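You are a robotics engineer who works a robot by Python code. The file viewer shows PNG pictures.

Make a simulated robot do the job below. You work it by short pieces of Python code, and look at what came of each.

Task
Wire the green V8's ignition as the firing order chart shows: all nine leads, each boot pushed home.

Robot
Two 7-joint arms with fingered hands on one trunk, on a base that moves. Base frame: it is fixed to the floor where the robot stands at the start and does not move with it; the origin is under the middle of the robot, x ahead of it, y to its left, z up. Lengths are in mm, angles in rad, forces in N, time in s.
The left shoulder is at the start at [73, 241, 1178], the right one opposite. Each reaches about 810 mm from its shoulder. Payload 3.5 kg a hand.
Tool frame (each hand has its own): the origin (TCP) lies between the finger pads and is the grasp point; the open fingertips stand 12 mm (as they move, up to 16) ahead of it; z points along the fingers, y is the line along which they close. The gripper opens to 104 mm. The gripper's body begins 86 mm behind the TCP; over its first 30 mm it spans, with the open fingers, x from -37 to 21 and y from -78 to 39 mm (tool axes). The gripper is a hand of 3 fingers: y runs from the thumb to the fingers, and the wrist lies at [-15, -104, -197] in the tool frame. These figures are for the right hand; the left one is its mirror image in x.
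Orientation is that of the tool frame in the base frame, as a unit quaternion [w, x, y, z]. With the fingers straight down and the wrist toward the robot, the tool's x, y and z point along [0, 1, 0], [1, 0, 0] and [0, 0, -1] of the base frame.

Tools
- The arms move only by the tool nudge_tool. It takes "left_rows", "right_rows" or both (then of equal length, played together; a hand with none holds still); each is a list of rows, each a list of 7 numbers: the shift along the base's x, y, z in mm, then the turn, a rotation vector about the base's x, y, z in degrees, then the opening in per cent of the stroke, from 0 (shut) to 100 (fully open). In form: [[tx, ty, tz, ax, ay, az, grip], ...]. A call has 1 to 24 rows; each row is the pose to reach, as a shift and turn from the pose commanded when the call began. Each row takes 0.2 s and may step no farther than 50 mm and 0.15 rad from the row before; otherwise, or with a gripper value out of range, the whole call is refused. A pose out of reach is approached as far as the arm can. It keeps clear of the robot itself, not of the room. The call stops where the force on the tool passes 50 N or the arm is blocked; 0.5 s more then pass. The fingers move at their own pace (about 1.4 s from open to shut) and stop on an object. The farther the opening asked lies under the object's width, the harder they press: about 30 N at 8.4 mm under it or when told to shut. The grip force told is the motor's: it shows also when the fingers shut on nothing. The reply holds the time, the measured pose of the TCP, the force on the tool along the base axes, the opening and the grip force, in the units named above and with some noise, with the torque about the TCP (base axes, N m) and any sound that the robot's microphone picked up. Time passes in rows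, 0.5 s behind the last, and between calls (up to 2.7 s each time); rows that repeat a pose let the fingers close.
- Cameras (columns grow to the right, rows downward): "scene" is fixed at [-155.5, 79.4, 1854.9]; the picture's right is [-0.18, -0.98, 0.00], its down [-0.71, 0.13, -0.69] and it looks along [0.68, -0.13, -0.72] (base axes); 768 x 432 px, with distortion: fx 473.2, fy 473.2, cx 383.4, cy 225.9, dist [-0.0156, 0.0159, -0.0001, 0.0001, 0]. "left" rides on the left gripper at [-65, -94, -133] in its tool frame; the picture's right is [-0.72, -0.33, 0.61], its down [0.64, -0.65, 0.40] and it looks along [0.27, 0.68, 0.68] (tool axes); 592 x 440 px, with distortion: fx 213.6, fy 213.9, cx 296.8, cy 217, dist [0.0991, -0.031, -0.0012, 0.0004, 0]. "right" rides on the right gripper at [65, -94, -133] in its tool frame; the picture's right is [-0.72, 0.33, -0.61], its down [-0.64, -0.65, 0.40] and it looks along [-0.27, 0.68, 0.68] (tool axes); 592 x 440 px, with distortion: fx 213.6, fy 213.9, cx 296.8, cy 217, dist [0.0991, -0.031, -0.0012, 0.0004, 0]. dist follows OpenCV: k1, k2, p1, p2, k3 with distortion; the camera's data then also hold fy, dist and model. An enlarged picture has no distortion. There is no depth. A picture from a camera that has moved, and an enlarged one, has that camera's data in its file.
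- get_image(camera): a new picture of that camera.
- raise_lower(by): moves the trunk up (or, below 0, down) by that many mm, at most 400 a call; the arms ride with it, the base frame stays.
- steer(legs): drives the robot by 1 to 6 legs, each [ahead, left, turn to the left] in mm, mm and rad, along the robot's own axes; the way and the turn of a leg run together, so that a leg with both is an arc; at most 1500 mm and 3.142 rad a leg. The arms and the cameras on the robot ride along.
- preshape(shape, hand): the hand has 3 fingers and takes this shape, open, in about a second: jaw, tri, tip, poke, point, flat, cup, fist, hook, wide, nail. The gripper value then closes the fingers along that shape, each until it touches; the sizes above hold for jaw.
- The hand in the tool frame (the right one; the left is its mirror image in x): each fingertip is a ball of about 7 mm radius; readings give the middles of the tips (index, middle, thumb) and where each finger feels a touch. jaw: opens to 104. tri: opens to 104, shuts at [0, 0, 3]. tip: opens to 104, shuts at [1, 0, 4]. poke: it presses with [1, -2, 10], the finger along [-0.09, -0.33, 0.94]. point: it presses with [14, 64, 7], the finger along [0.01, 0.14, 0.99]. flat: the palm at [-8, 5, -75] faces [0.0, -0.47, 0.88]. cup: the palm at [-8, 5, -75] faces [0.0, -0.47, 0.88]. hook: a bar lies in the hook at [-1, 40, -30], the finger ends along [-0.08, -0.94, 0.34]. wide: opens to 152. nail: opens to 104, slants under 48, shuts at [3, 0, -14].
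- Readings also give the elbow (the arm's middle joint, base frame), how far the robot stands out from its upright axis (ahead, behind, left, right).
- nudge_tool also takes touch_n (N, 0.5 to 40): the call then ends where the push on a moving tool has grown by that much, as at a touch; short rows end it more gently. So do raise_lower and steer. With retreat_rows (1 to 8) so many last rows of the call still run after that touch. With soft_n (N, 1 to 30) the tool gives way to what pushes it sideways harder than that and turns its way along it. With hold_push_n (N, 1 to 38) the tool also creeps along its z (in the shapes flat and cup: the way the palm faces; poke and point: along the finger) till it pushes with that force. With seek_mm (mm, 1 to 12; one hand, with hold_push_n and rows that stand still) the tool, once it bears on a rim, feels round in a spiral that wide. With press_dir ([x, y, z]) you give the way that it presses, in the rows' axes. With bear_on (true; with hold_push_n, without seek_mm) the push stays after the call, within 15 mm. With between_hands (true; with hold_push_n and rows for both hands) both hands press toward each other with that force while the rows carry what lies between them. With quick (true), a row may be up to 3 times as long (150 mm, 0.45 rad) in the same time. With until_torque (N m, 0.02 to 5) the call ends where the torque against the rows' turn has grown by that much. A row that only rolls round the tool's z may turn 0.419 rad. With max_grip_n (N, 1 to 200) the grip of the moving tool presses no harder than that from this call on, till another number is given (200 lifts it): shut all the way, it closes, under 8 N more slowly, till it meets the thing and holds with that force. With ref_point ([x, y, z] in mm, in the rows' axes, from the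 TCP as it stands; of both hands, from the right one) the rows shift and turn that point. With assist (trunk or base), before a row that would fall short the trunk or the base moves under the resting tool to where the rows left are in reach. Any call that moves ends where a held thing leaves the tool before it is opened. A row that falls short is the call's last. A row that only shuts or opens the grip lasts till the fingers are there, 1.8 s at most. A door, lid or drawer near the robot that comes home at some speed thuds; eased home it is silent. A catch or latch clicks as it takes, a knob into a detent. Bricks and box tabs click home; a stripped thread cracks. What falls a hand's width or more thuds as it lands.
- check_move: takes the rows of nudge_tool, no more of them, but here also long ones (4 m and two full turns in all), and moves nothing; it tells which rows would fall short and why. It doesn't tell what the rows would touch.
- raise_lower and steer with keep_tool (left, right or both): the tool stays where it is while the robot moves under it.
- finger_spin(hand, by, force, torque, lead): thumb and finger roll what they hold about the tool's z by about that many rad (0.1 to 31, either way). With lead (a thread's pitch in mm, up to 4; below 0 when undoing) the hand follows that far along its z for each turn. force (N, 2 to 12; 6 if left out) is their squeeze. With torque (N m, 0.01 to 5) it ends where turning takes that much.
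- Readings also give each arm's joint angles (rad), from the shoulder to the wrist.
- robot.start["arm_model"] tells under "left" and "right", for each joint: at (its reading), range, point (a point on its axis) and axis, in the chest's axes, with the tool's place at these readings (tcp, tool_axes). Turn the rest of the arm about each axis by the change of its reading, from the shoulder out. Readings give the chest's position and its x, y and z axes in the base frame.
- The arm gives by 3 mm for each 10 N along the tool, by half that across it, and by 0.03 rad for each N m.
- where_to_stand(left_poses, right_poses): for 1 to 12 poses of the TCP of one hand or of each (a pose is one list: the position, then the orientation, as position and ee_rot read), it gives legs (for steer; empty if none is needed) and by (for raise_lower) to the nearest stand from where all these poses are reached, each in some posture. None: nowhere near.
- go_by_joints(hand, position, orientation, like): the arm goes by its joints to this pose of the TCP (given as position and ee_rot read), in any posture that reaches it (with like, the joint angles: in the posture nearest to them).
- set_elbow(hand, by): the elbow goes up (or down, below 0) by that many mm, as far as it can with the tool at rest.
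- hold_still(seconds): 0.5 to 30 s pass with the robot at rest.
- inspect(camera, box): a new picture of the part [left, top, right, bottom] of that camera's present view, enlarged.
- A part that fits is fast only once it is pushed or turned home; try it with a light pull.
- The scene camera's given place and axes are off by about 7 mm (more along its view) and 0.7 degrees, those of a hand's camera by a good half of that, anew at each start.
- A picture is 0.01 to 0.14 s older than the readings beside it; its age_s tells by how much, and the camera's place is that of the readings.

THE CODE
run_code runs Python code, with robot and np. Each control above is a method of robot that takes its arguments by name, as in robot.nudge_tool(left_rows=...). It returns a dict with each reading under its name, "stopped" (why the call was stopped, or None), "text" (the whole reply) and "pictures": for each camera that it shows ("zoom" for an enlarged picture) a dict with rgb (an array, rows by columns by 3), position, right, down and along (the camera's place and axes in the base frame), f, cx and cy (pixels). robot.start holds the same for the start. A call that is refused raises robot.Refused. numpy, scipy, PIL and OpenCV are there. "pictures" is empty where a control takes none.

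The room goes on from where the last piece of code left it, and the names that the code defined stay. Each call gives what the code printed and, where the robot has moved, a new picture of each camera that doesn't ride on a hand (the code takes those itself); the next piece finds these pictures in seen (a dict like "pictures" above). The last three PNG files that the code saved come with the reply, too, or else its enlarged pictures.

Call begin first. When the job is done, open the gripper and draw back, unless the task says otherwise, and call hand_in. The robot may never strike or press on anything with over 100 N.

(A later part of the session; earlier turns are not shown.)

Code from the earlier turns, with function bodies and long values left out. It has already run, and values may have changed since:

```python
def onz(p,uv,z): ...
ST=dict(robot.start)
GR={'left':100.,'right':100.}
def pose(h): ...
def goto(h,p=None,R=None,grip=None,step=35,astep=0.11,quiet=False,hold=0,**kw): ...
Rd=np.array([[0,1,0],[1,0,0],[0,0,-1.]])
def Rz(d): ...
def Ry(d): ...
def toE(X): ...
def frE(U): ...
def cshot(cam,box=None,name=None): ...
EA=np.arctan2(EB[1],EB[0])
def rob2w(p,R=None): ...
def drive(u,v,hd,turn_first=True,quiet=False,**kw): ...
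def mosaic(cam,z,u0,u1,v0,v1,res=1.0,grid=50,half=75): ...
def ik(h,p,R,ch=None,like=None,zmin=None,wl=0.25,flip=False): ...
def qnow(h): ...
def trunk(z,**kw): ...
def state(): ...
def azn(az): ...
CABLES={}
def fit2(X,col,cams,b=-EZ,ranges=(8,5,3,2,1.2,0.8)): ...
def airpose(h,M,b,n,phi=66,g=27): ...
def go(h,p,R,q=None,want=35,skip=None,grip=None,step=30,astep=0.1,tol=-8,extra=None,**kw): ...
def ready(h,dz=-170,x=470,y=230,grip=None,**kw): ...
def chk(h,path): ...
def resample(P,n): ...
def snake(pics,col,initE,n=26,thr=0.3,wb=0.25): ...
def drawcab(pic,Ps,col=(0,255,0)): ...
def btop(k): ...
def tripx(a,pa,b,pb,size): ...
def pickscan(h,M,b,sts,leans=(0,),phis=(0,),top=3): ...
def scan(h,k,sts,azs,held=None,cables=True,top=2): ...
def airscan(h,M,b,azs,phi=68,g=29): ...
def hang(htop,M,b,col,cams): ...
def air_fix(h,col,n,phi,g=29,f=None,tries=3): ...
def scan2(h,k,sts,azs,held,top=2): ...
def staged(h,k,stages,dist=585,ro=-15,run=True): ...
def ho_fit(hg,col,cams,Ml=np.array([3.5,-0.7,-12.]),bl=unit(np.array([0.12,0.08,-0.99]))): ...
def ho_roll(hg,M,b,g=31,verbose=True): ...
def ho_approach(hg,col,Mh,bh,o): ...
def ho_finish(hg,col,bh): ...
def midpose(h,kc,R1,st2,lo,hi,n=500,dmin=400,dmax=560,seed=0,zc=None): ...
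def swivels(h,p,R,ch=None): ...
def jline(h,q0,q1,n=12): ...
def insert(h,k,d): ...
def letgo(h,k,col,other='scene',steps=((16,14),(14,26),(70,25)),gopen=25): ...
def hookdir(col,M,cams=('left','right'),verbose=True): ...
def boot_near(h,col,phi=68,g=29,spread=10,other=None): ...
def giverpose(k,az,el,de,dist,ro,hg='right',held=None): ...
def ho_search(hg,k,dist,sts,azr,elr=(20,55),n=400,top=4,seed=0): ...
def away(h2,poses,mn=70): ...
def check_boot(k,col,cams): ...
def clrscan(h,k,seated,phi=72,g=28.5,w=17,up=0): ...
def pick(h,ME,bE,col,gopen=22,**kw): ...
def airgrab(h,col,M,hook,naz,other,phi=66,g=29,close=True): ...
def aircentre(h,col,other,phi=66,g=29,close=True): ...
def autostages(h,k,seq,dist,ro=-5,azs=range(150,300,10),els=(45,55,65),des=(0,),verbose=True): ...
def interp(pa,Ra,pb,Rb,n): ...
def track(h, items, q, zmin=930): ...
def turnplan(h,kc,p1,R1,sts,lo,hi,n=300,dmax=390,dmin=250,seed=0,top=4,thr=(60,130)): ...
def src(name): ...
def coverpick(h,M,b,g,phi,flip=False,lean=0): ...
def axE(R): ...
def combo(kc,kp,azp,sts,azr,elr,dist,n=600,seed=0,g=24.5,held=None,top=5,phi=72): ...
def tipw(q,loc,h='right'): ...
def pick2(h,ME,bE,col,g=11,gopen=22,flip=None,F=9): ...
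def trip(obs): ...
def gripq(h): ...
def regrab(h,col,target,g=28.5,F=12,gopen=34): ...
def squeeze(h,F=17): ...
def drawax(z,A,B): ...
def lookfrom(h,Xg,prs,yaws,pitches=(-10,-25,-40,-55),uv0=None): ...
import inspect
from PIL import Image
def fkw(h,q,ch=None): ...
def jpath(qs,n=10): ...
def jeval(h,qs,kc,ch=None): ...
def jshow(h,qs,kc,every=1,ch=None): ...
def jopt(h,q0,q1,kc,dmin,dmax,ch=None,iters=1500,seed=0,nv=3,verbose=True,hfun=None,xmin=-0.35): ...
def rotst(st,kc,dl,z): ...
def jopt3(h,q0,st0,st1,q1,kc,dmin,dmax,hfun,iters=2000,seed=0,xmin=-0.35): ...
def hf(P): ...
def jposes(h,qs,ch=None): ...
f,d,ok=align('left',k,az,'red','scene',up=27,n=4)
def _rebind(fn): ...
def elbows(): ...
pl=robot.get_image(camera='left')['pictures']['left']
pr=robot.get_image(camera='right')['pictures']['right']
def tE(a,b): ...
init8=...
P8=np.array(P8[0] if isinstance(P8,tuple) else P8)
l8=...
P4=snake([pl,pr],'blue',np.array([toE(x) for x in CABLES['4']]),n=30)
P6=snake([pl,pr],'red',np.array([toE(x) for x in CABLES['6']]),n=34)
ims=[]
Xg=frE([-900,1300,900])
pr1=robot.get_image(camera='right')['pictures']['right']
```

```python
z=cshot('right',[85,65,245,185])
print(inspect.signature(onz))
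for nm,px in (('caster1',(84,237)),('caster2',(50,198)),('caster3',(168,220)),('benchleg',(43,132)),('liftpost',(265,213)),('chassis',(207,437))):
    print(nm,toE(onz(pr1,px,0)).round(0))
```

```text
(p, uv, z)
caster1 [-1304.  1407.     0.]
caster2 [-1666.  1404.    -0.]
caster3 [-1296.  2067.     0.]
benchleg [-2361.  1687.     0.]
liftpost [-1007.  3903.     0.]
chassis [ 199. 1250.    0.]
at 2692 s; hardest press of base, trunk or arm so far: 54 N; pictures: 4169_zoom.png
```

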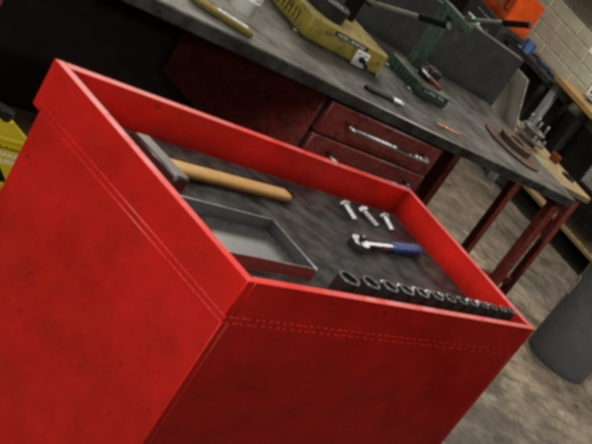

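```python
ready('right',dz=-70,x=460,y=280); elbows()
drive(-300,680,-70,turn_first=False); elbows()
drive(-600,450,-30,turn_first=False)
drive(-600,-400,0,turn_first=False)
drive(-430,-620,0,turn_first=False)
state()
print(src('pick2')); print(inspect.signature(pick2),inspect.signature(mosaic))
```

```text
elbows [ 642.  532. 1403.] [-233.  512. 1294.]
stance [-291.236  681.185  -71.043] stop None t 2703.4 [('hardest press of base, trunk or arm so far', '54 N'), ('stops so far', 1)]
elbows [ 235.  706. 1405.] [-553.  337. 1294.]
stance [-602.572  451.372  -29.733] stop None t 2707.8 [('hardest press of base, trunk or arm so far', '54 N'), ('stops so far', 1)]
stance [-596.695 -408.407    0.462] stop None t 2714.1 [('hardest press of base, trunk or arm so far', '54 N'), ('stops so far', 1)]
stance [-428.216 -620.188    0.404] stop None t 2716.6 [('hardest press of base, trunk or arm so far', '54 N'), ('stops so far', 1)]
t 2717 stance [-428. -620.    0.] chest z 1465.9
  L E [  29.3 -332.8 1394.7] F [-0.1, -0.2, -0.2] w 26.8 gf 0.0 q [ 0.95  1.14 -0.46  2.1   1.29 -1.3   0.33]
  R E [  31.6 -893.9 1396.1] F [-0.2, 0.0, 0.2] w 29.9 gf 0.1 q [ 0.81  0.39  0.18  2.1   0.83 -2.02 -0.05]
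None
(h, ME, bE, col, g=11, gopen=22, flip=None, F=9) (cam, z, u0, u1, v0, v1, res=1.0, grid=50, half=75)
at 2717 s; hardest press of base, trunk or arm so far: 54 N; pictures: scene
```

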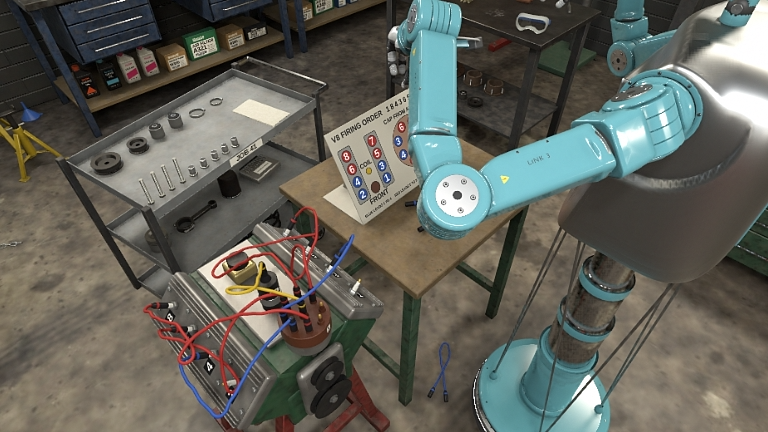

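```python
trunk(1340)
print(ST['right_shape'],ST['left_shape'],GR)
p,R=rob2w([430,-200,1180],Rz(25)@Ry(-15)@Rd)
s=ik('right',p,R,like=QG,zmin=1000); print(s['q'],s['score'])
go('right',p,R,q=s['q'])
state()
mosaic('right',807,-60,260,-800,-400,0.6).save('a.png')
```

```text
* hardest press of base, trunk or arm so far 54 N
  * stops so far 1
tip tri {'left': 25, 'right': 28}
[ 0.542  0.716 -0.211  2.395  0.837 -1.559  0.389] 0.04346794317200961
t 2720 stance [-428. -620.    0.] chest z 1339.2
  L E [  29.3 -334.  1269.8] F [0.2, 0.1, 0.5] w 26.8 gf 0.0 q [ 0.92  1.14 -0.37  2.14  1.3  -1.33  0.35]
  R E [   0.4 -816.6 1178.9] F [0.1, 0.5, 0.1] w 29.9 gf 0.1 q [ 0.51  0.63 -0.16  2.41  0.8  -1.63  0.33]
at 2720 s; hardest press of base, trunk or arm so far: 54 N; pictures: scene, a.png
```

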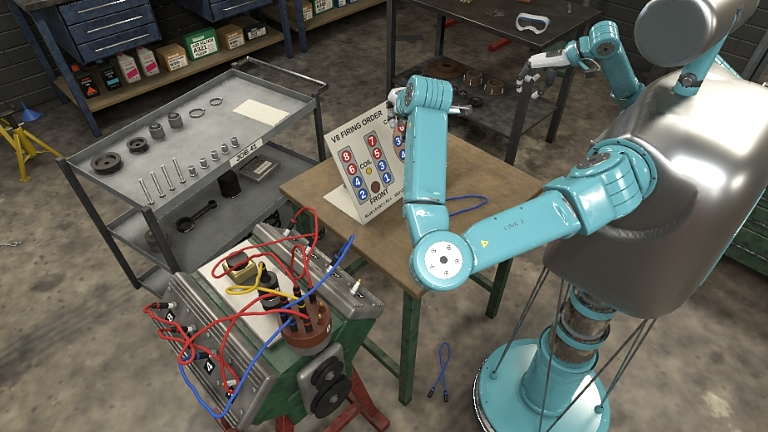

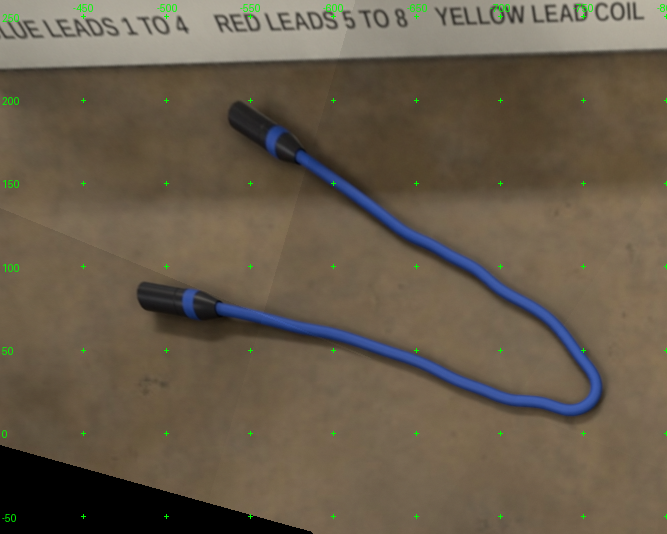

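```python
ready('left',dz=-40,x=420,y=400)
ok,fa=pick2('right',(83,-483),(0.17,0.985),'blue',g=11.5)
print(ok); state()
```

```text
boot E [  83.  -487.8  807.8] [ 0.173  0.985 -0.008] edges 60 61
Traceback (most recent call last):
  File "code468", line 2, in <module>
    ok,fa=pick2('right',(83,-483),(0.17,0.985),'blue',g=11.5)
          ~~~~~^^^^^^^^^^^^^^^^^^^^^^^^^^^^^^^^^^^^^^^^^^^^^^
  File "code333", line 8, in pick2
    c.sort(key=lambda x:-x[0]); sc,fl,p,R,s1=c[0]; print('  score %.2f'%sc,fl,np.round(s1['q'],1))
                                             ~^^^
IndexError: list index out of range
at 2721 s; hardest press of base, trunk or arm so far: 54 N; pictures: scene, 4189_zoom.png
```

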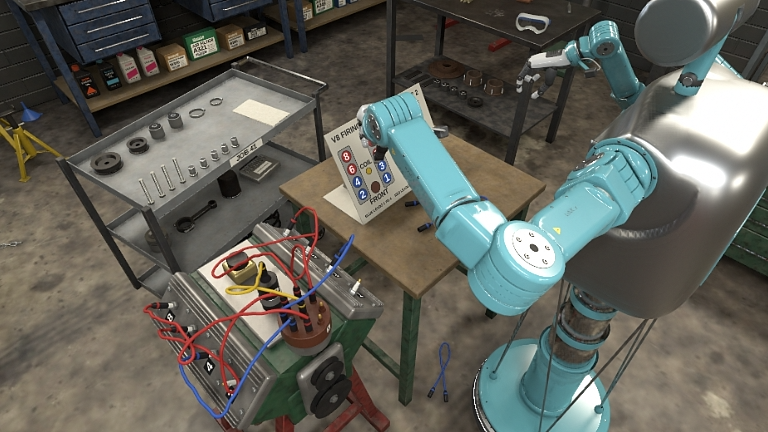

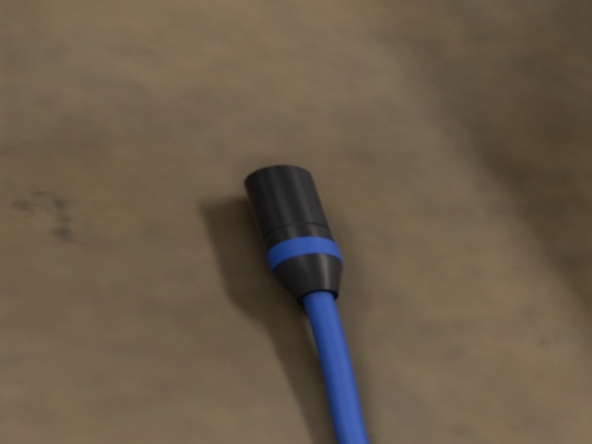

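```python
drive(-435,-420,0,turn_first=False)
trunk(1310)
ok,fa=pick2('right',(83,-487),(0.17,0.985),'blue',g=11.5)
print(ok); state()
```

```text
stance [-433.157 -423.476    0.003] stop None t 2723.6 [('hardest press of base, trunk or arm so far', '54 N'), ('stops so far', 1)]
  * hardest press of base, trunk or arm so far 54 N
  * stops so far 1
boot E [  82.4 -488.4  807.9] [ 0.173  0.985 -0.004] edges 58 63
  score 0.43 False [ 0.8  0.3 -1.2  1.5  0.2 -1.3  1.3]
boot E [  82.3 -488.5  807.7] [ 0.185  0.983 -0.008] edges 52 52
  down at z 812.0 lat [-0.5 -1.2] no touch [[3.5, 19.9, 12.1], None, None]
  w 7.8 9.0 [[0.9, 10.6, 5.6], None, [0.3, -8.4, 4.0]]
  lifted w 7.7 9.1 [[-0.3, 7.6, 2.8], None, [1.5, -8.1, 4.9]] ['hardest press of base, trunk or arm so far: 54 N', 'stops so far: 1']
True
t 2736 stance [-433. -423.    0.] chest z 1308.9
  L E [ -14.9  -21.7 1267.3] F [-0.6, 0.0, 1.0] w 26.8 gf 0.1 q [ 0.85  1.76 -0.47  1.99  1.94 -0.91 -0.13]
  R E [  81.  -498.8  835.7] F [0.6, -0.3, 0.3] w 7.7 gf 9.1 q [ 0.55  0.13 -0.84  1.35 -0.1  -1.25  1.04]
at 2736 s; hardest press of base, trunk or arm so far: 54 N; pictures: scene, 4194_zoom.png, 4197_zoom.png
```

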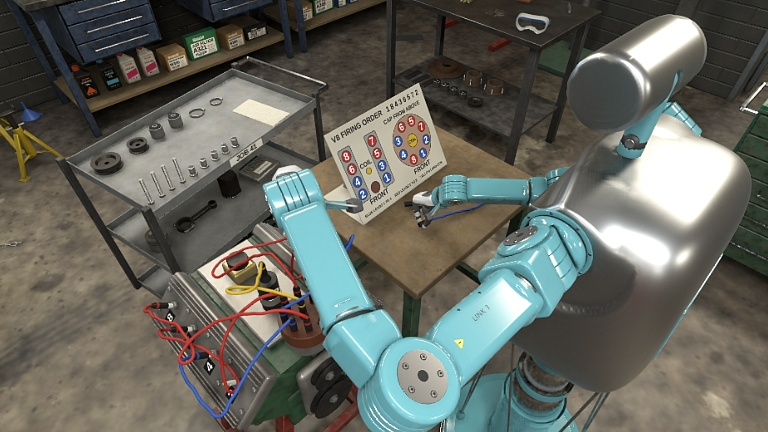

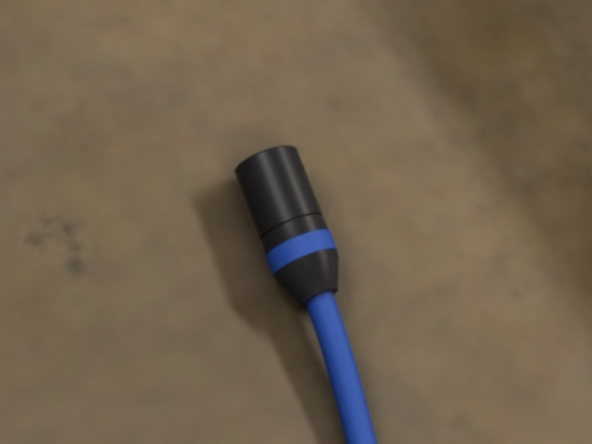

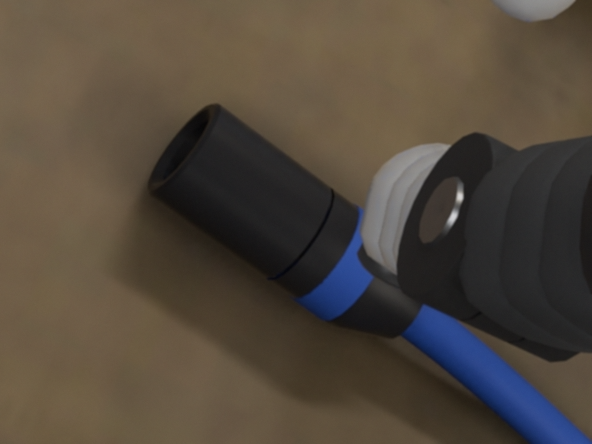

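```python
p,R=pose('right')
r=goto('right',frE([70,-540,930]),R,step=15,quiet=True,max_grip_n=8)
r=goto('right',frE([60,-570,1100]),R,step=20,quiet=True); print(ST['right_grip_width'],ST['right_touch'])
trunk(1465); state()
Rt_=Rz(np.degrees(EA))@Rz(25)@Ry(-15)@Rd
for yaw in (0,25,50,75):
  for pit in (-15,-30):
    pt_,Rt_=rob2w([470,-130,1560],Rz(yaw)@Ry(pit)@Rd); s=ik('right',pt_,Rt_,like=qnow('right'))
    print(yaw,pit,None if s is None else (round(s['score'],2),s['q'].round(1)))
print(axE(R))
```

```text
9.7 [[0.9, 8.5, 3.4], None, [0.9, -7.8, 3.7]]
  * right_touch [[0.4, 8.0, 4.7], None, [1.8, -7.4, 3.7]]
  * hardest press of base, trunk or arm so far 54 N
  * stops so far 1
t 2742 stance [-433. -423.    0.] chest z 1464.2
  L E [ -15.1  -21.5 1421.1] F [0.2, -0.5, 0.6] w 26.8 gf 0.0 q [ 0.8   1.63 -0.41  1.93  1.83 -1.01 -0.09]
  R E [  62.2 -569.5 1253.7] F [0.2, 0.5, -0.5] w 9.1 gf 7.9 q [ 0.73  0.15 -0.46  1.92  0.07 -1.98  0.62]
0 -15 (np.float64(0.02), array([ 2.2,  0.6, -1.5,  1.8,  1.3, -1.6,  1.2]))
0 -30 (np.float64(0.05), array([ 2.2,  0.7, -1.4,  2.1,  1.1, -1.6,  1.3]))
25 -15 (np.float64(0.12), array([ 1.9,  0.7, -1.1,  1.8,  1.4, -1.5,  0.7]))
25 -30 (np.float64(0.2), array([ 1.6,  0.7, -0.7,  2. ,  1.1, -1.5,  0.7]))
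50 -15 (np.float64(0.08), array([ 1.7,  0.6, -0.7,  1.6,  1.6, -1.5,  0.1]))
50 -30 (np.float64(0.12), array([ 1.3,  0.5, -0.3,  1.8,  1.3, -1.5,  0.1]))
75 -15 (np.float64(-0.03), array([ 1.8,  0.6, -0.9,  1.3,  2. , -1.5, -0.4]))
75 -30 (np.float64(0.02), array([ 1.4,  0.5, -0.4,  1.5,  1.8, -1.5, -0.3]))
[[0.18, 0.98, -0.0], [0.98, -0.18, -0.01], [-0.01, -0.0, -1.0]]
at 2742 s; hardest press of base, trunk or arm so far: 54 N; pictures: scene
```

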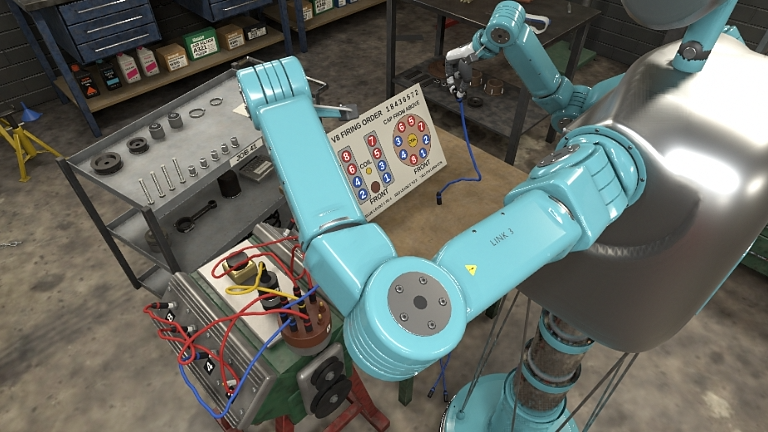

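```python
pt_,Rt_=rob2w([480,-140,1560],Rz(25)@Ry(-20)@Rd); s=ik('right',pt_,Rt_,like=qnow('right'))
go('right',pt_,Rt_,q=s['q'],step=14,astep=0.05)
robot.hold_still(seconds=3); 
state()
zs=cshot('scene',[380,0,560,135])
pr=robot.get_image(camera='right')['pictures']['right']; Image.fromarray(pr['rgb']).save('b.png')
```

```text
t 2750 stance [-433. -423.    0.] chest z 1466.2
  L E [ -14.5  -22.  1423.7] F [1.2, 0.9, 0.3] w 26.8 gf 0.1 q [ 0.78  1.64 -0.39  1.93  1.84 -1.   -0.09]
  R E [  46.3 -560.  1561.4] F [0.3, -0.5, -0.5] w 9.0 gf 8.1 q [ 1.53  0.5  -0.55  1.85  1.05 -1.78  0.54]
at 2753 s; hardest press of base, trunk or arm so far: 54 N; pictures: scene, b.png
```

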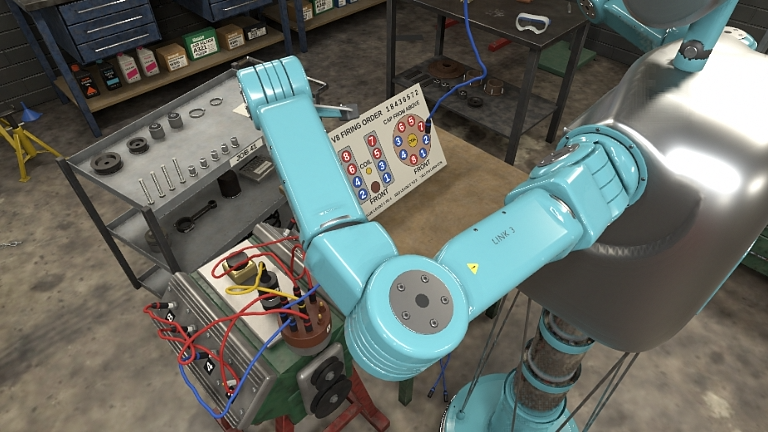

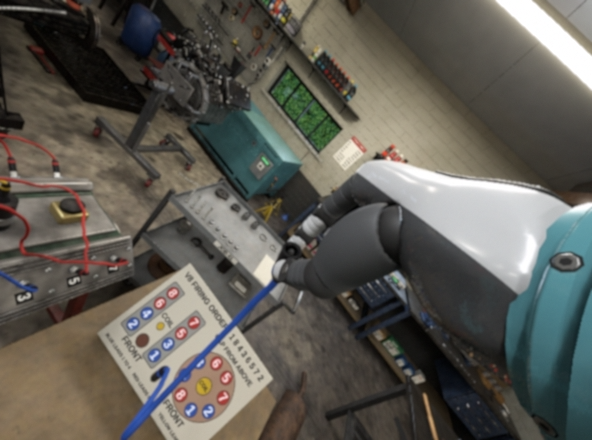

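```python
ps=seen['scene']
X=trip([(ps,(428,132)),(pr,(153,381))]); print(toE(X))
f=fit2(X,'blue',('scene','right')); print(toE(f['M']),axE(np.c_[f['b'],f['b'],f['b']])[0],f['n'],f['N'])
Kk=trip([(ps,(486,74)),(pr,(123,437))]); print('kink',toE(Kk))
print(src('airscan')); print(src('airpose')); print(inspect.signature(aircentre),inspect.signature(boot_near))
```

```text
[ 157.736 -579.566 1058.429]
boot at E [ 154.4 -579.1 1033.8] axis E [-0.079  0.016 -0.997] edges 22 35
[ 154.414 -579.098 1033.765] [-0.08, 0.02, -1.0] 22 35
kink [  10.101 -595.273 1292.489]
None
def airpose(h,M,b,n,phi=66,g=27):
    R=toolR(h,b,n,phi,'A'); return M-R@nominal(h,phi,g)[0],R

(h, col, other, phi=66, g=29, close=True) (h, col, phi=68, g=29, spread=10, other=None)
at 2753 s; hardest press of base, trunk or arm so far: 54 N; pictures: 4217_zoom.png, 4219_zoom.png
```

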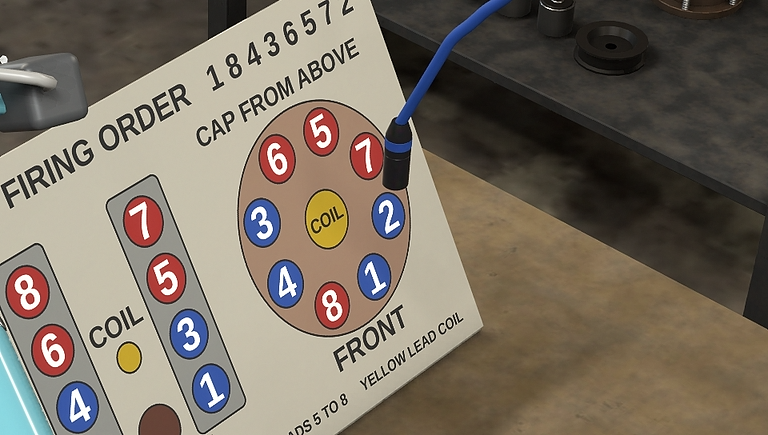

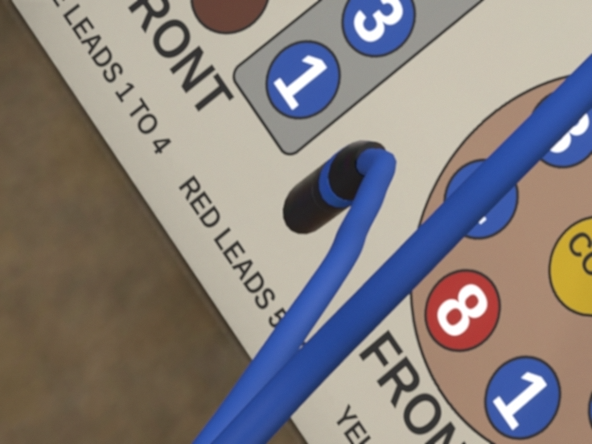

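```python
for zz in (1050,1100,1150): print(toE(onz(ps,(428,132),zz)).round(0),toE(onz(pr,(153,381),zz)).round(0))
p,R=rob2w([430,90,1230],Rz(-50)@Ry(-20)@Rd); s=ik('left',p,R,like=qnow('left')); print(s['score'],s['q'],toE(p))
go('left',p,R,q=s['q'])
pl=robot.get_image(camera='left')['pictures']['left']; Image.fromarray(pl['rgb']).resize((1184,880)).save('a.png')
```

```text
[ 172. -589. 1050.] [ 156. -582. 1050.]
[ 126. -533. 1100.] [ 135. -580. 1100.]
[  80. -477. 1150.] [ 113. -578. 1150.]
0.2171768403790558 [ 0.589  0.729 -0.68   2.156  0.915 -1.     0.113] [  -3.134 -333.229 1230.   ]
at 2756 s; hardest press of base, trunk or arm so far: 54 N; pictures: scene, a.png
```

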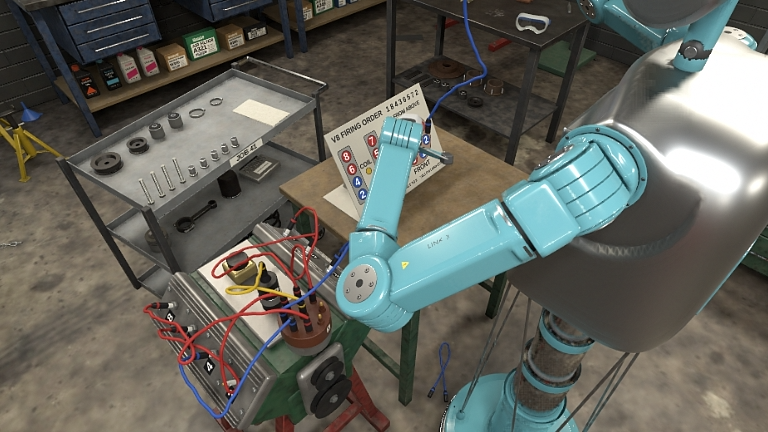

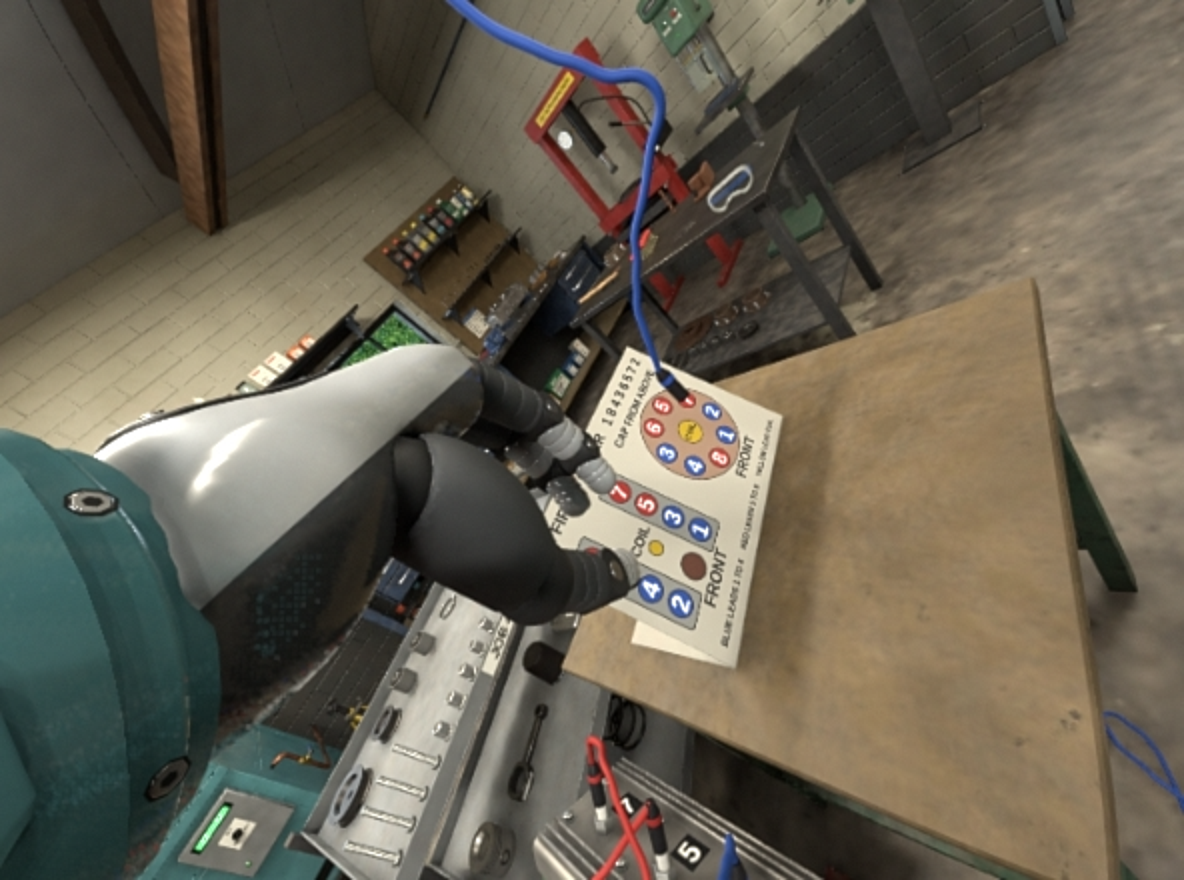

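```python
X=trip([(pl,(344,200)),(pr,(153,381))]); X2=trip([(pl,(344,200)),(ps,(428,132))]); print(toE(X),toE(X2))
f=fit2(X,'blue',('left','right')); M=f['M']; b=f['b']
print('kink',toE(trip([(pl,(329,44)),(ps,(486,74))])), toE(trip([(pl,(329,44)),(pr,(123,437))])))
hk=hookdir('blue',M); print(hk)
airscan('left',M,b,range(-60,120,15))
```

```text
8.66 ] [ 124.896 -538.929 1102.223]
boot at E [ 136.7 -565.9 1072.9] axis E [-0.35   0.359 -0.865] edges 19 25
kink [  -3.819 -566.112 1310.482] [   6.425 -592.998 1309.022]
boot at E [ 133.8 -565.1 1076.6] axis E [-0.155  0.067 -0.986] edges 12 23
  hook [(70, 15, -58), (100, 14, -122)] t 
{'M': array([ 912.728, -260.197, 1076.596]), 'b': array([-0.166, -0.031, -0.986]), 'P': {'R': 7.9, 'b0': 28.0, 'b1': 34.0, 'L': 44.5, 'r': 4.8}, 'n': 12, 'N': 23, 'ims': [<PIL.Image.Image image mode=RGB size=336x336 at 0x7FEFA41F22B0>, <PIL.Image.Image image mode=RGB size=336x336 at 0x7FEFA41F2990>], 'qs': [{'rgb': array([[[254, 243, 216],
        [255, 244, 217],
        [254, 243, 215],
        ...,
        [ 70,  52,  40],
        [ 69,  51,  38],
        [ 69,  51,  37]],

       [[254, 243, 216],
        [255, 244, 217],
        [254, 243, 215],
        ...,
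        [ 67,  49,  36],
        [ 67,  49,  35],
        [ 70,  51,  37]],

       [[254, 243, 215],
        [254, 243, 216],
        [255, 244, 215],
        ...,
        [ 64,  46,  31],
        [ 65,  47,  32],
        [ 70,  51,  37]],

       ...,

       [[213, 172, 141],
        [213, 171, 141],
        [212, 171, 141],
        ...,
        [243, 232, 204],
        [249, 238, 209],
        [249, 235, 205]],

       [[213, 172, 141],
        [213, 172, 141],
        [212, 171, 141],
        ...,
        [242, 231, 203],
        [245, 233, 204],
        [255, 242, 213]],

       [[212, 171, 140],
        [213, 173, 141],
        [214, 173, 142],
        ...,
        [244, 233, 205],
        [243, 232, 203],
        [248, 235, 206]]], shape=(336, 336, 3), dtype=uint8), 'position': array([ 514.757, -174.454, 1325.58 ]), 'right': array([-0.207, -0.978,  0.   ]), 'down': array([-0.48 ,  0.102, -0.871]), 'along': array([ 0.852, -0.18 , -0.491]), 'f': np.float64(1880.5422149767696), 'cx': 167.5, 'cy': 167.5, 'lum': array([[3.098, 3.098, 3.098, ..., 2.607, 2.619, 2.626],
       [3.098, 3.098, 3.098, ..., 2.61 , 2.621, 2.628],
       [3.098, 3.098, 3.098, ..., 2.622, 2.63 , 2.637],
       ...,
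       [3.098, 3.098, 3.098, ..., 3.098, 3.098, 3.098],
       [3.098, 3.098, 3.098, ..., 3.098, 3.098, 3.098],
       [3.098, 3.098, 3.098, ..., 3.098, 3.098, 3.098]], shape=(336, 336), dtype=float32), 'chr': array([[0., 0., 0., ..., 0., 0., 0.],
       [0., 0., 0., ..., 0., 0., 0.],
       [0., 0., 0., ..., 0., 0., 0.],
       ...,
       [0., 0., 0., ..., 0., 0., 0.],
       [0., 0., 0., ..., 0., 0., 0.],
       [0., 0., 0., ..., 0., 0., 0.]], shape=(336, 336), dtype=float32)}, {'rgb': array([[[ 66,  64,  59],
        [ 68,  67,  62],
        [ 89,  88,  84],
        ...,
        [ 51,  78, 151],
        [ 44,  71, 144],
        [ 38,  67, 139]],

       [[ 67,  65,  60],
        [ 65,  65,  60],
        [ 89,  89,  85],
        ...,
        [ 52,  79, 153],
        [ 44,  72, 144],
        [ 39,  68, 140]],

       [[ 68,  66,  61],
        [ 65,  65,  60],
        [ 85,  85,  80],
        ...,
        [ 51,  79, 153],
        [ 46,  74, 146],
        [ 39,  68, 140]],

       ...,

       [[ 96,  81,  61],
        [ 95,  80,  60],
        [ 96,  80,  60],
        ...,
        [  0,   0,   0],
        [  0,   0,   0],
        [  0,   0,   0]],

       [[ 97,  82,  61],
        [ 98,  82,  62],
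        [ 97,  81,  61],
        ...,
        [  0,   0,   0],
        [  0,   0,   0],
        [  0,   0,   0]],

       [[ 96,  80,  61],
        [ 96,  81,  62],
        [ 95,  81,  60],
        ...,
        [  0,   0,   0],
        [  0,   0,   0],
        [  0,   0,   0]]], shape=(336, 336, 3), dtype=uint8), 'position': array([ 713.037, -388.128, 1651.067]), 'right': array([ 0.537, -0.844,  0.   ]), 'down': array([-0.775, -0.493, -0.396]), 'along': array([ 0.334,  0.213, -0.918]), 'f': np.float64(2423.044556385497), 'cx': 167.5, 'cy': 167.5, 'lum': array([[2.2  , 2.238, 2.352, ..., 3.098, 3.098, 3.098],
       [2.196, 2.233, 2.346, ..., 3.098, 3.098, 3.098],
       [2.191, 2.223, 2.333, ..., 3.098, 3.098, 3.098],
       ...,
       [2.877, 2.879, 2.884, ..., 1.265, 1.265, 1.265],
       [2.879, 2.88 , 2.881, ..., 1.265, 1.265, 1.265],
       [2.879, 2.879, 2.878, ..., 1.265, 1.265, 1.265]], shape=(336, 336), dtype=float32), 'chr': array([[0.   , 0.   , 0.   , ..., 0.836, 0.867, 0.883],
       [0.   , 0.   , 0.   , ..., 0.836, 0.865, 0.88 ],
       [0.   , 0.   , 0.   , ..., 0.834, 0.861, 0.877],
       ...,
       [0.   , 0.   , 0.   , ..., 0.   , 0.   , 0.   ],
       [0.   , 0.   , 0.   , ..., 0.   , 0.   , 0.   ],
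       [0.   , 0.   , 0.   , ..., 0.   , 0.   , 0.   ]], shape=(336, 336), dtype=float32)}], 'pics': [{'position': array([ 514.757, -174.454, 1325.58 ]), 'right': array([-0.291, -0.664, -0.689]), 'down': array([-0.281,  0.748, -0.601]), 'along': array([ 0.914,  0.019, -0.404]), 'f': 1274.4, 'cx': 42.9, 'cy': 342.5, 'age_s': 0.018, 'rgb': array([[[234, 243, 253],
        [165, 171, 177],
        [ 74,  75,  78],
        ...,
        [ 81,  77,  68],
        [ 81,  77,  69],
        [ 82,  77,  71]],

       [[130, 135, 141],
        [ 65,  67,  70],
        [ 45,  45,  44],
        ...,
        [ 80,  75,  67],
        [ 81,  75,  68],
        [ 80,  74,  67]],

       [[ 45,  45,  47],
        [ 45,  45,  45],
        [ 47,  45,  43],
        ...,
        [ 78,  73,  67],
        [ 80,  75,  68],
        [ 78,  73,  66]],

       ...,

       [[173, 172, 165],
        [163, 163, 156],
        [160, 160, 154],
        ...,
        [117,  97,  69],
        [115,  95,  67],
        [117,  96,  68]],

       [[167, 167, 161],
        [162, 162, 156],
        [163, 162, 157],
        ...,
        [116,  96,  68],
        [116,  97,  67],
        [116,  96,  68]],

       [[168, 168, 163],
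        [164, 164, 159],
        [164, 164, 159],
        ...,
        [119, 101,  71],
        [117,  99,  70],
        [116,  96,  69]]], shape=(444, 592, 3), dtype=uint8), 'tool': (array([ 668.113, -143.814, 1229.458]), array([[ 0.275,  0.905,  0.326],
       [ 0.962, -0.26 , -0.09 ],
       [ 0.003,  0.338, -0.941]]))}, {'position': array([ 713.037, -388.128, 1651.067]), 'right': array([ 0.658, -0.303,  0.689]), 'down': array([ 0.301, -0.733, -0.61 ]), 'along': array([ 0.69 ,  0.609, -0.391]), 'f': 1336.7, 'cx': 1169.8, 'cy': -704.1, 'age_s': 0.019, 'rgb': array([[[ 86,  73,  52],
        [ 85,  72,  51],
        [ 87,  73,  53],
        ...,
        [192, 184, 169],
        [192, 185, 169],
        [193, 186, 171]],

       [[ 86,  73,  53],
        [ 86,  72,  52],
        [ 86,  72,  52],
        ...,
        [192, 185, 169],
        [193, 186, 170],
        [193, 187, 171]],

       [[ 86,  72,  53],
        [ 87,  73,  53],
        [ 85,  72,  53],
        ...,
        [192, 187, 170],
        [193, 187, 171],
        [192, 186, 170]],

       ...,

       [[ 91,  77,  57],
        [ 93,  79,  58],
        [ 94,  79,  58],
        ...,
        [153, 122, 103],
        [154, 123, 104],
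        [154, 123, 103]],

       [[ 92,  78,  57],
        [ 94,  80,  59],
        [ 94,  80,  58],
        ...,
        [154, 124, 105],
        [153, 123, 103],
        [154, 123, 103]],

       [[ 93,  79,  58],
        [ 93,  80,  58],
        [ 95,  80,  58],
        ...,
        [153, 123, 103],
        [153, 123, 103],
        [154, 123, 103]]], shape=(444, 592, 3), dtype=uint8), 'tool': (array([ 838.048, -305.784, 1561.306]), array([[-0.854,  0.488,  0.18 ],
       [ 0.52 ,  0.801,  0.296],
       [ 0.   ,  0.346, -0.938]]))}]}
-60 [-0.9 -0.5  0.1] None None [177. 161.]
-45 [-0.7 -0.7 -0. ] None None [187. 182.]
-30 [-0.5 -0.9 -0.2] None None [195. 204.]
-15 [-0.2 -0.9 -0.3] None None [201. 224.]
0 [-0.  -0.9 -0.4] None None [193. 219.]
15 [ 0.2 -0.9 -0.5] None None [185. 213.]
30 [ 0.4 -0.8 -0.5] None None [177. 207.]
45 [ 0.6 -0.6 -0.5] None None [171. 200.]
60 [ 0.8 -0.4 -0.5] None None [166. 194.]
75 [ 0.9 -0.2 -0.4] None None [161. 189.]
90 [ 0.9 -0.  -0.4] None None [159. 183.]
105 [ 0.9  0.2 -0.3] None None [161. 174.]
at 2757 s; hardest press of base, trunk or arm so far: 54 N; pictures: 4226_zoom.png, 4228_zoom.png, 4230_zoom.png
```

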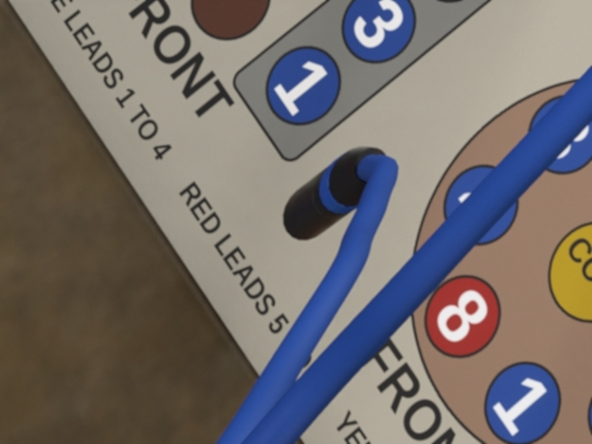

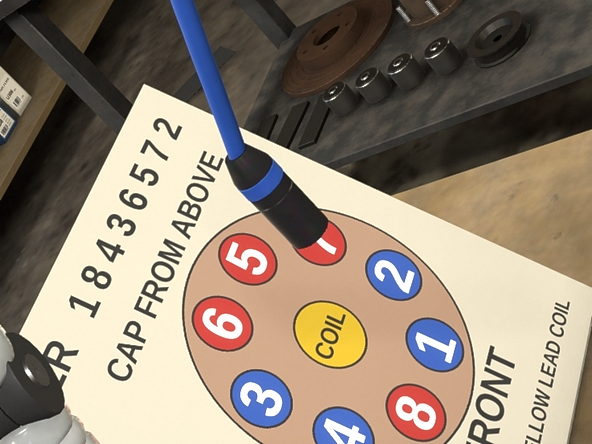

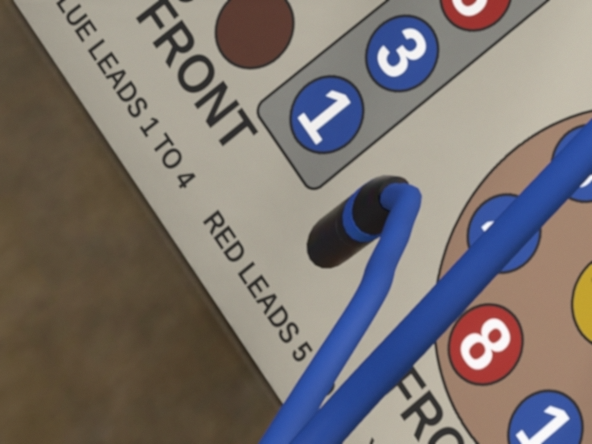

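```python
for yaw in (-40,-20,75,90,105):
  best=[]
  for x in (380,430,480):
    for y in (-160,-100,-40):
      for z in (1520,1560):
        for pit in (-15,-30):
          pt_,Rt_=rob2w([x,y,z],Rz(yaw)@Ry(pit)@Rd); s=ik('right',pt_,Rt_)
          if s is not None: best.append((round(s['score'],2),x,y,z,pit,s['q'].round(1).tolist()))
  best.sort(reverse=True); print(yaw,best[:2])
for naz in (-75,-60,-45,-30,45,60,75,90):
    p,R=airpose('left',frE([20,-430,1080]),np.array([0,0,-1.]),azn(naz),68,27); s=ik('left',p,R)
    print(naz,None if s is None else (round(s['score'],2),s['q'].round(1)))
```

```text
-40 [(np.float64(0.29), 480, -160, 1520, -15, [2.6, 0.3, -2.1, 1.7, 1.6, -1.6, 1.8]), (np.float64(0.26), 480, -100, 1520, -15, [2.6, 0.1, -2.1, 1.5, 1.7, -1.6, 1.8])]
-20 [(np.float64(0.37), 480, -100, 1520, -15, [2.5, 0.4, -1.9, 1.7, 1.5, -1.5, 1.6]), (np.float64(0.37), 480, -160, 1520, -15, [2.4, 0.6, -1.8, 1.8, 1.4, -1.6, 1.6])]
75 [(np.float64(0.45), 480, -40, 1560, -30, [1.8, 0.6, -1.1, 1.4, 2.1, -1.0, -0.4]), (np.float64(0.45), 480, -40, 1520, -30, [1.7, 0.7, -1.1, 1.5, 2.1, -1.0, -0.4])]
90 [(np.float64(0.45), 480, -100, 1560, -30, [1.8, 0.6, -1.1, 1.1, 2.4, -1.4, -0.8]), (np.float64(0.45), 480, -100, 1520, -30, [1.7, 0.6, -1.1, 1.2, 2.4, -1.3, -0.8])]
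105 [(np.float64(0.45), 380, -100, 1560, -30, [1.6, 0.6, -0.8, 1.5, 2.4, -1.5, -0.7]), (np.float64(0.45), 380, -100, 1520, -15, [1.8, 0.7, -1.2, 1.5, 2.4, -1.5, -0.7])]
-75 (np.float64(0.29), array([ 1.1, -0. , -1.1,  0.7,  1.7, -1.7, -2.4]))
-60 (np.float64(0.43), array([ 1. ,  0.2, -1.1,  1. ,  1.7, -1.5, -2.1]))
-45 (np.float64(0.43), array([ 1. ,  0.3, -1.2,  1.2,  1.7, -1.2, -1.8]))
-30 (np.float64(0.43), array([ 1. ,  0.4, -1.2,  1.4,  1.5, -1.1, -1.4]))
45 (np.float64(0.43), array([ 0.8,  0.2, -1.2,  1.7,  0.2, -1.4,  0.3]))
60 (np.float64(0.42), array([ 0.7,  0.1, -1.2,  1.7,  0. , -1.5,  0.5]))
75 (np.float64(0.36), array([ 1.2,  0.1, -1.7,  1.6,  0.5, -1.6,  1.2]))
90 (np.float64(0.26), array([ 1.3, -0. , -1.8,  1.4,  0.6, -1.7,  1.4]))
at 2757 s; hardest press of base, trunk or arm so far: 54 N; pictures: none, as the robot has not moved
```

```python
pt_,Rt_=rob2w([430,-110,1530],Rz(100)@Ry(-25)@Rd); s=ik('right',pt_,Rt_); print(s['score'],s['q'])
go('right',pt_,Rt_,q=s['q'],step=10,astep=0.045)
robot.hold_still(seconds=5); state()
pl=robot.get_image(camera='left')['pictures']['left']; Image.fromarray(pl['rgb']).resize((1184,880)).save('a.png')
pr=robot.get_image(camera='right')['pictures']['right']; Image.fromarray(pr['rgb']).resize((1184,880)).save('b.png')
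```

```text
0.4471436617103442 [ 1.666  0.637 -0.988  1.308  2.36  -1.513 -0.798]
t 2765 stance [-433. -423.    0.] chest z 1461.6
  L E [  -5.1 -331.8 1230.1] F [-0.2, -0.7, 0.4] w 26.8 gf 0.0 q [ 0.66  0.79 -0.77  2.17  0.91 -0.95  0.19]
  R E [  -2.8 -531.8 1531. ] F [0.0, 0.1, -1.0] w 9.7 gf 8.4 q [ 1.45  0.39 -0.43  1.29  1.95 -1.81 -0.61]
at 2770 s; hardest press of base, trunk or arm so far: 54 N; pictures: scene, a.png, b.png
```

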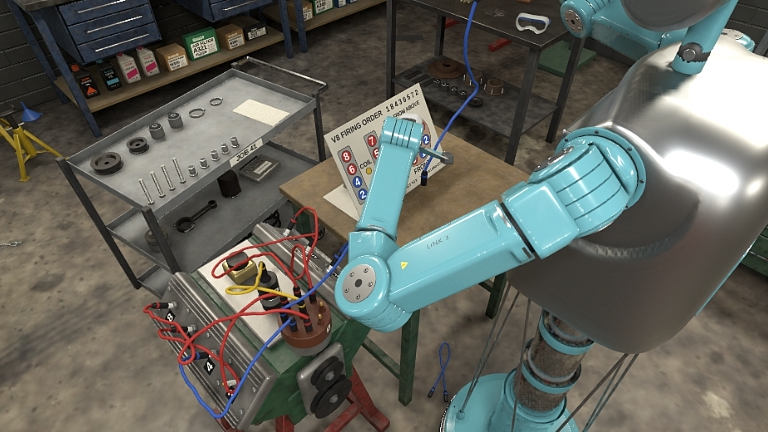

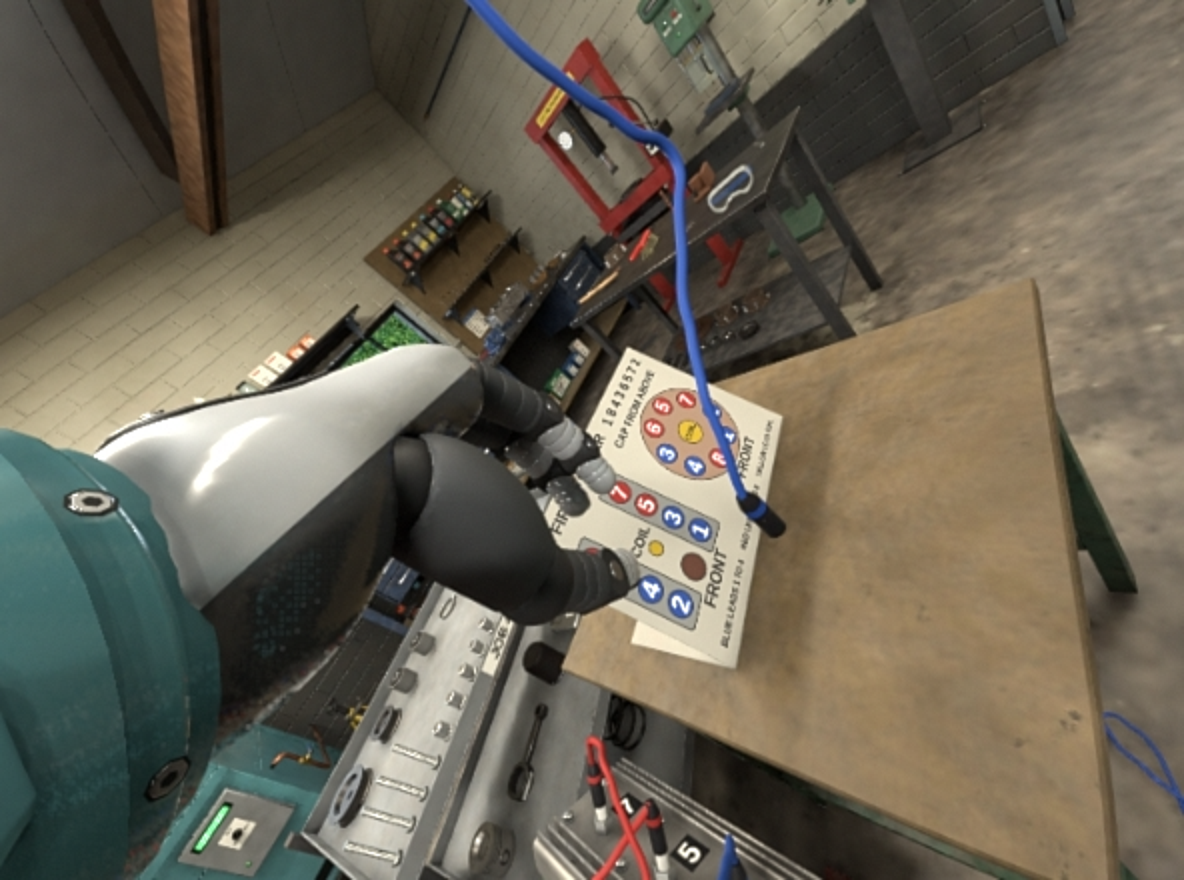

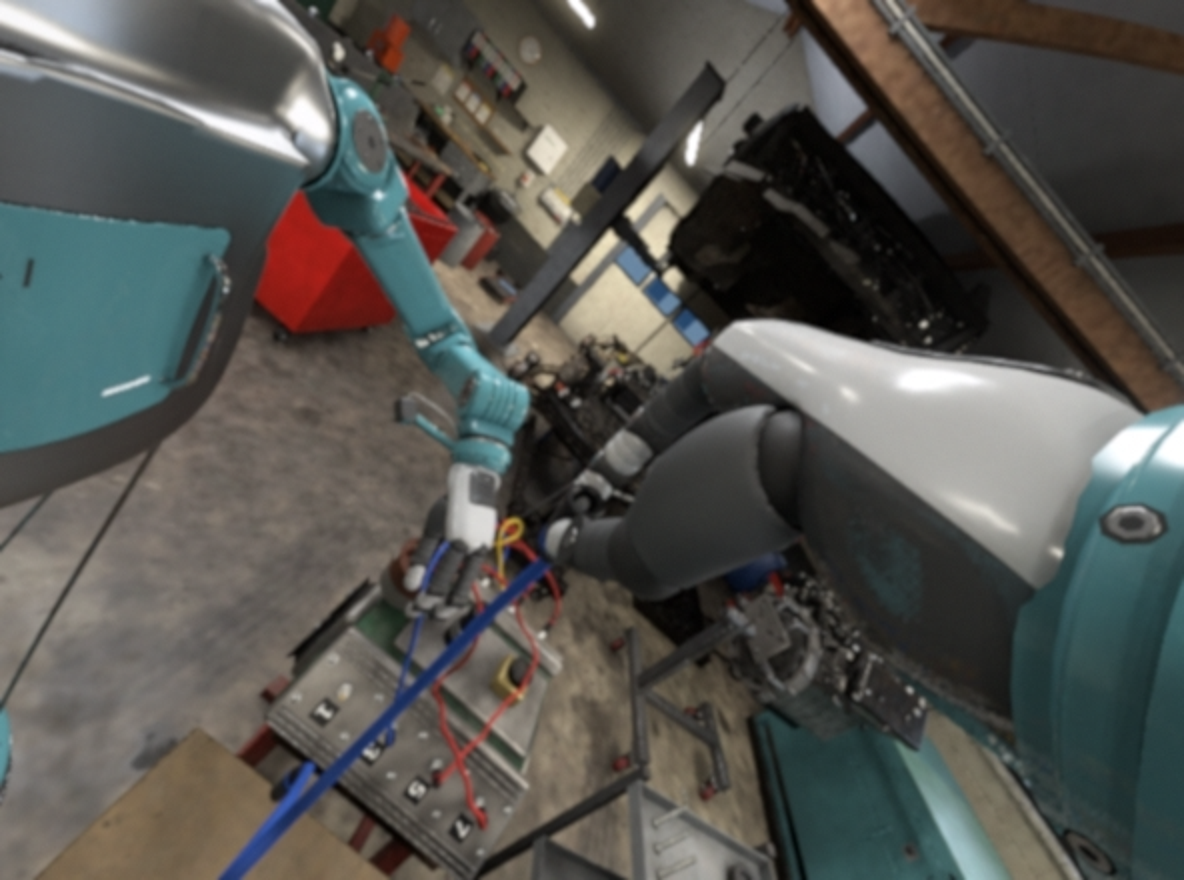

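```python
ps=seen['scene']
X=trip([(pl,(388,264)),(pr,(139,396))]); X2=trip([(pl,(388,264)),(ps,(424,184))]); print(toE(X),toE(X2))
f=fit2(X,'blue',('left','right')); M=f['M']; b=f['b']
_=hookdir('blue',M)
print('kink',toE(trip([(pl,(338,76)),(ps,(477,88))])))
airscan('left',M,np.array([0,0,-1.]),range(-75,15,15))
```

```text
[  33.609 -432.584 1053.882] [  83.372 -475.094  978.637]
boot at E [  48.8 -446.3 1016.5] axis E [-0.416  0.348 -0.84 ] edges 38 55
boot at E [  47.7 -445.  1031.7] axis E [-0.067  0.066 -0.996] edges 53 71
  hook [(70, 8, 179), (100, 11, 80)] t 
kink [  -3.502 -541.533 1283.389]
-75 [-1.  -0.3 -0. ] None None [183. 147.]
-60 [-0.9 -0.5  0. ] None 0.43 [175. 137.]
-45 [-0.7 -0.7  0. ] (0.39, array([ 1. ,  0.1, -1.2,  0.8,  1.7, -1.2, -2.1])) 0.43 [169. 139.]
-30 [-0.5 -0.9 -0. ] (0.43, array([ 0.9,  0.2, -1.2,  1. ,  1.5, -1. , -1.7])) 0.44 [166. 154.]
-15 [-0.3 -1.  -0. ] (0.43, array([ 0.9,  0.3, -1.2,  1.2,  1.3, -0.9, -1.3])) 0.44 [166. 179.]
0 [ 0. -1. -0.] (0.43, array([ 0.8,  0.3, -1.1,  1.4,  0.9, -0.8, -0.8])) 0.43 [170. 195.]
at 2770 s; hardest press of base, trunk or arm so far: 54 N; pictures: 4242_zoom.png, 4244_zoom.png, 4246_zoom.png
```

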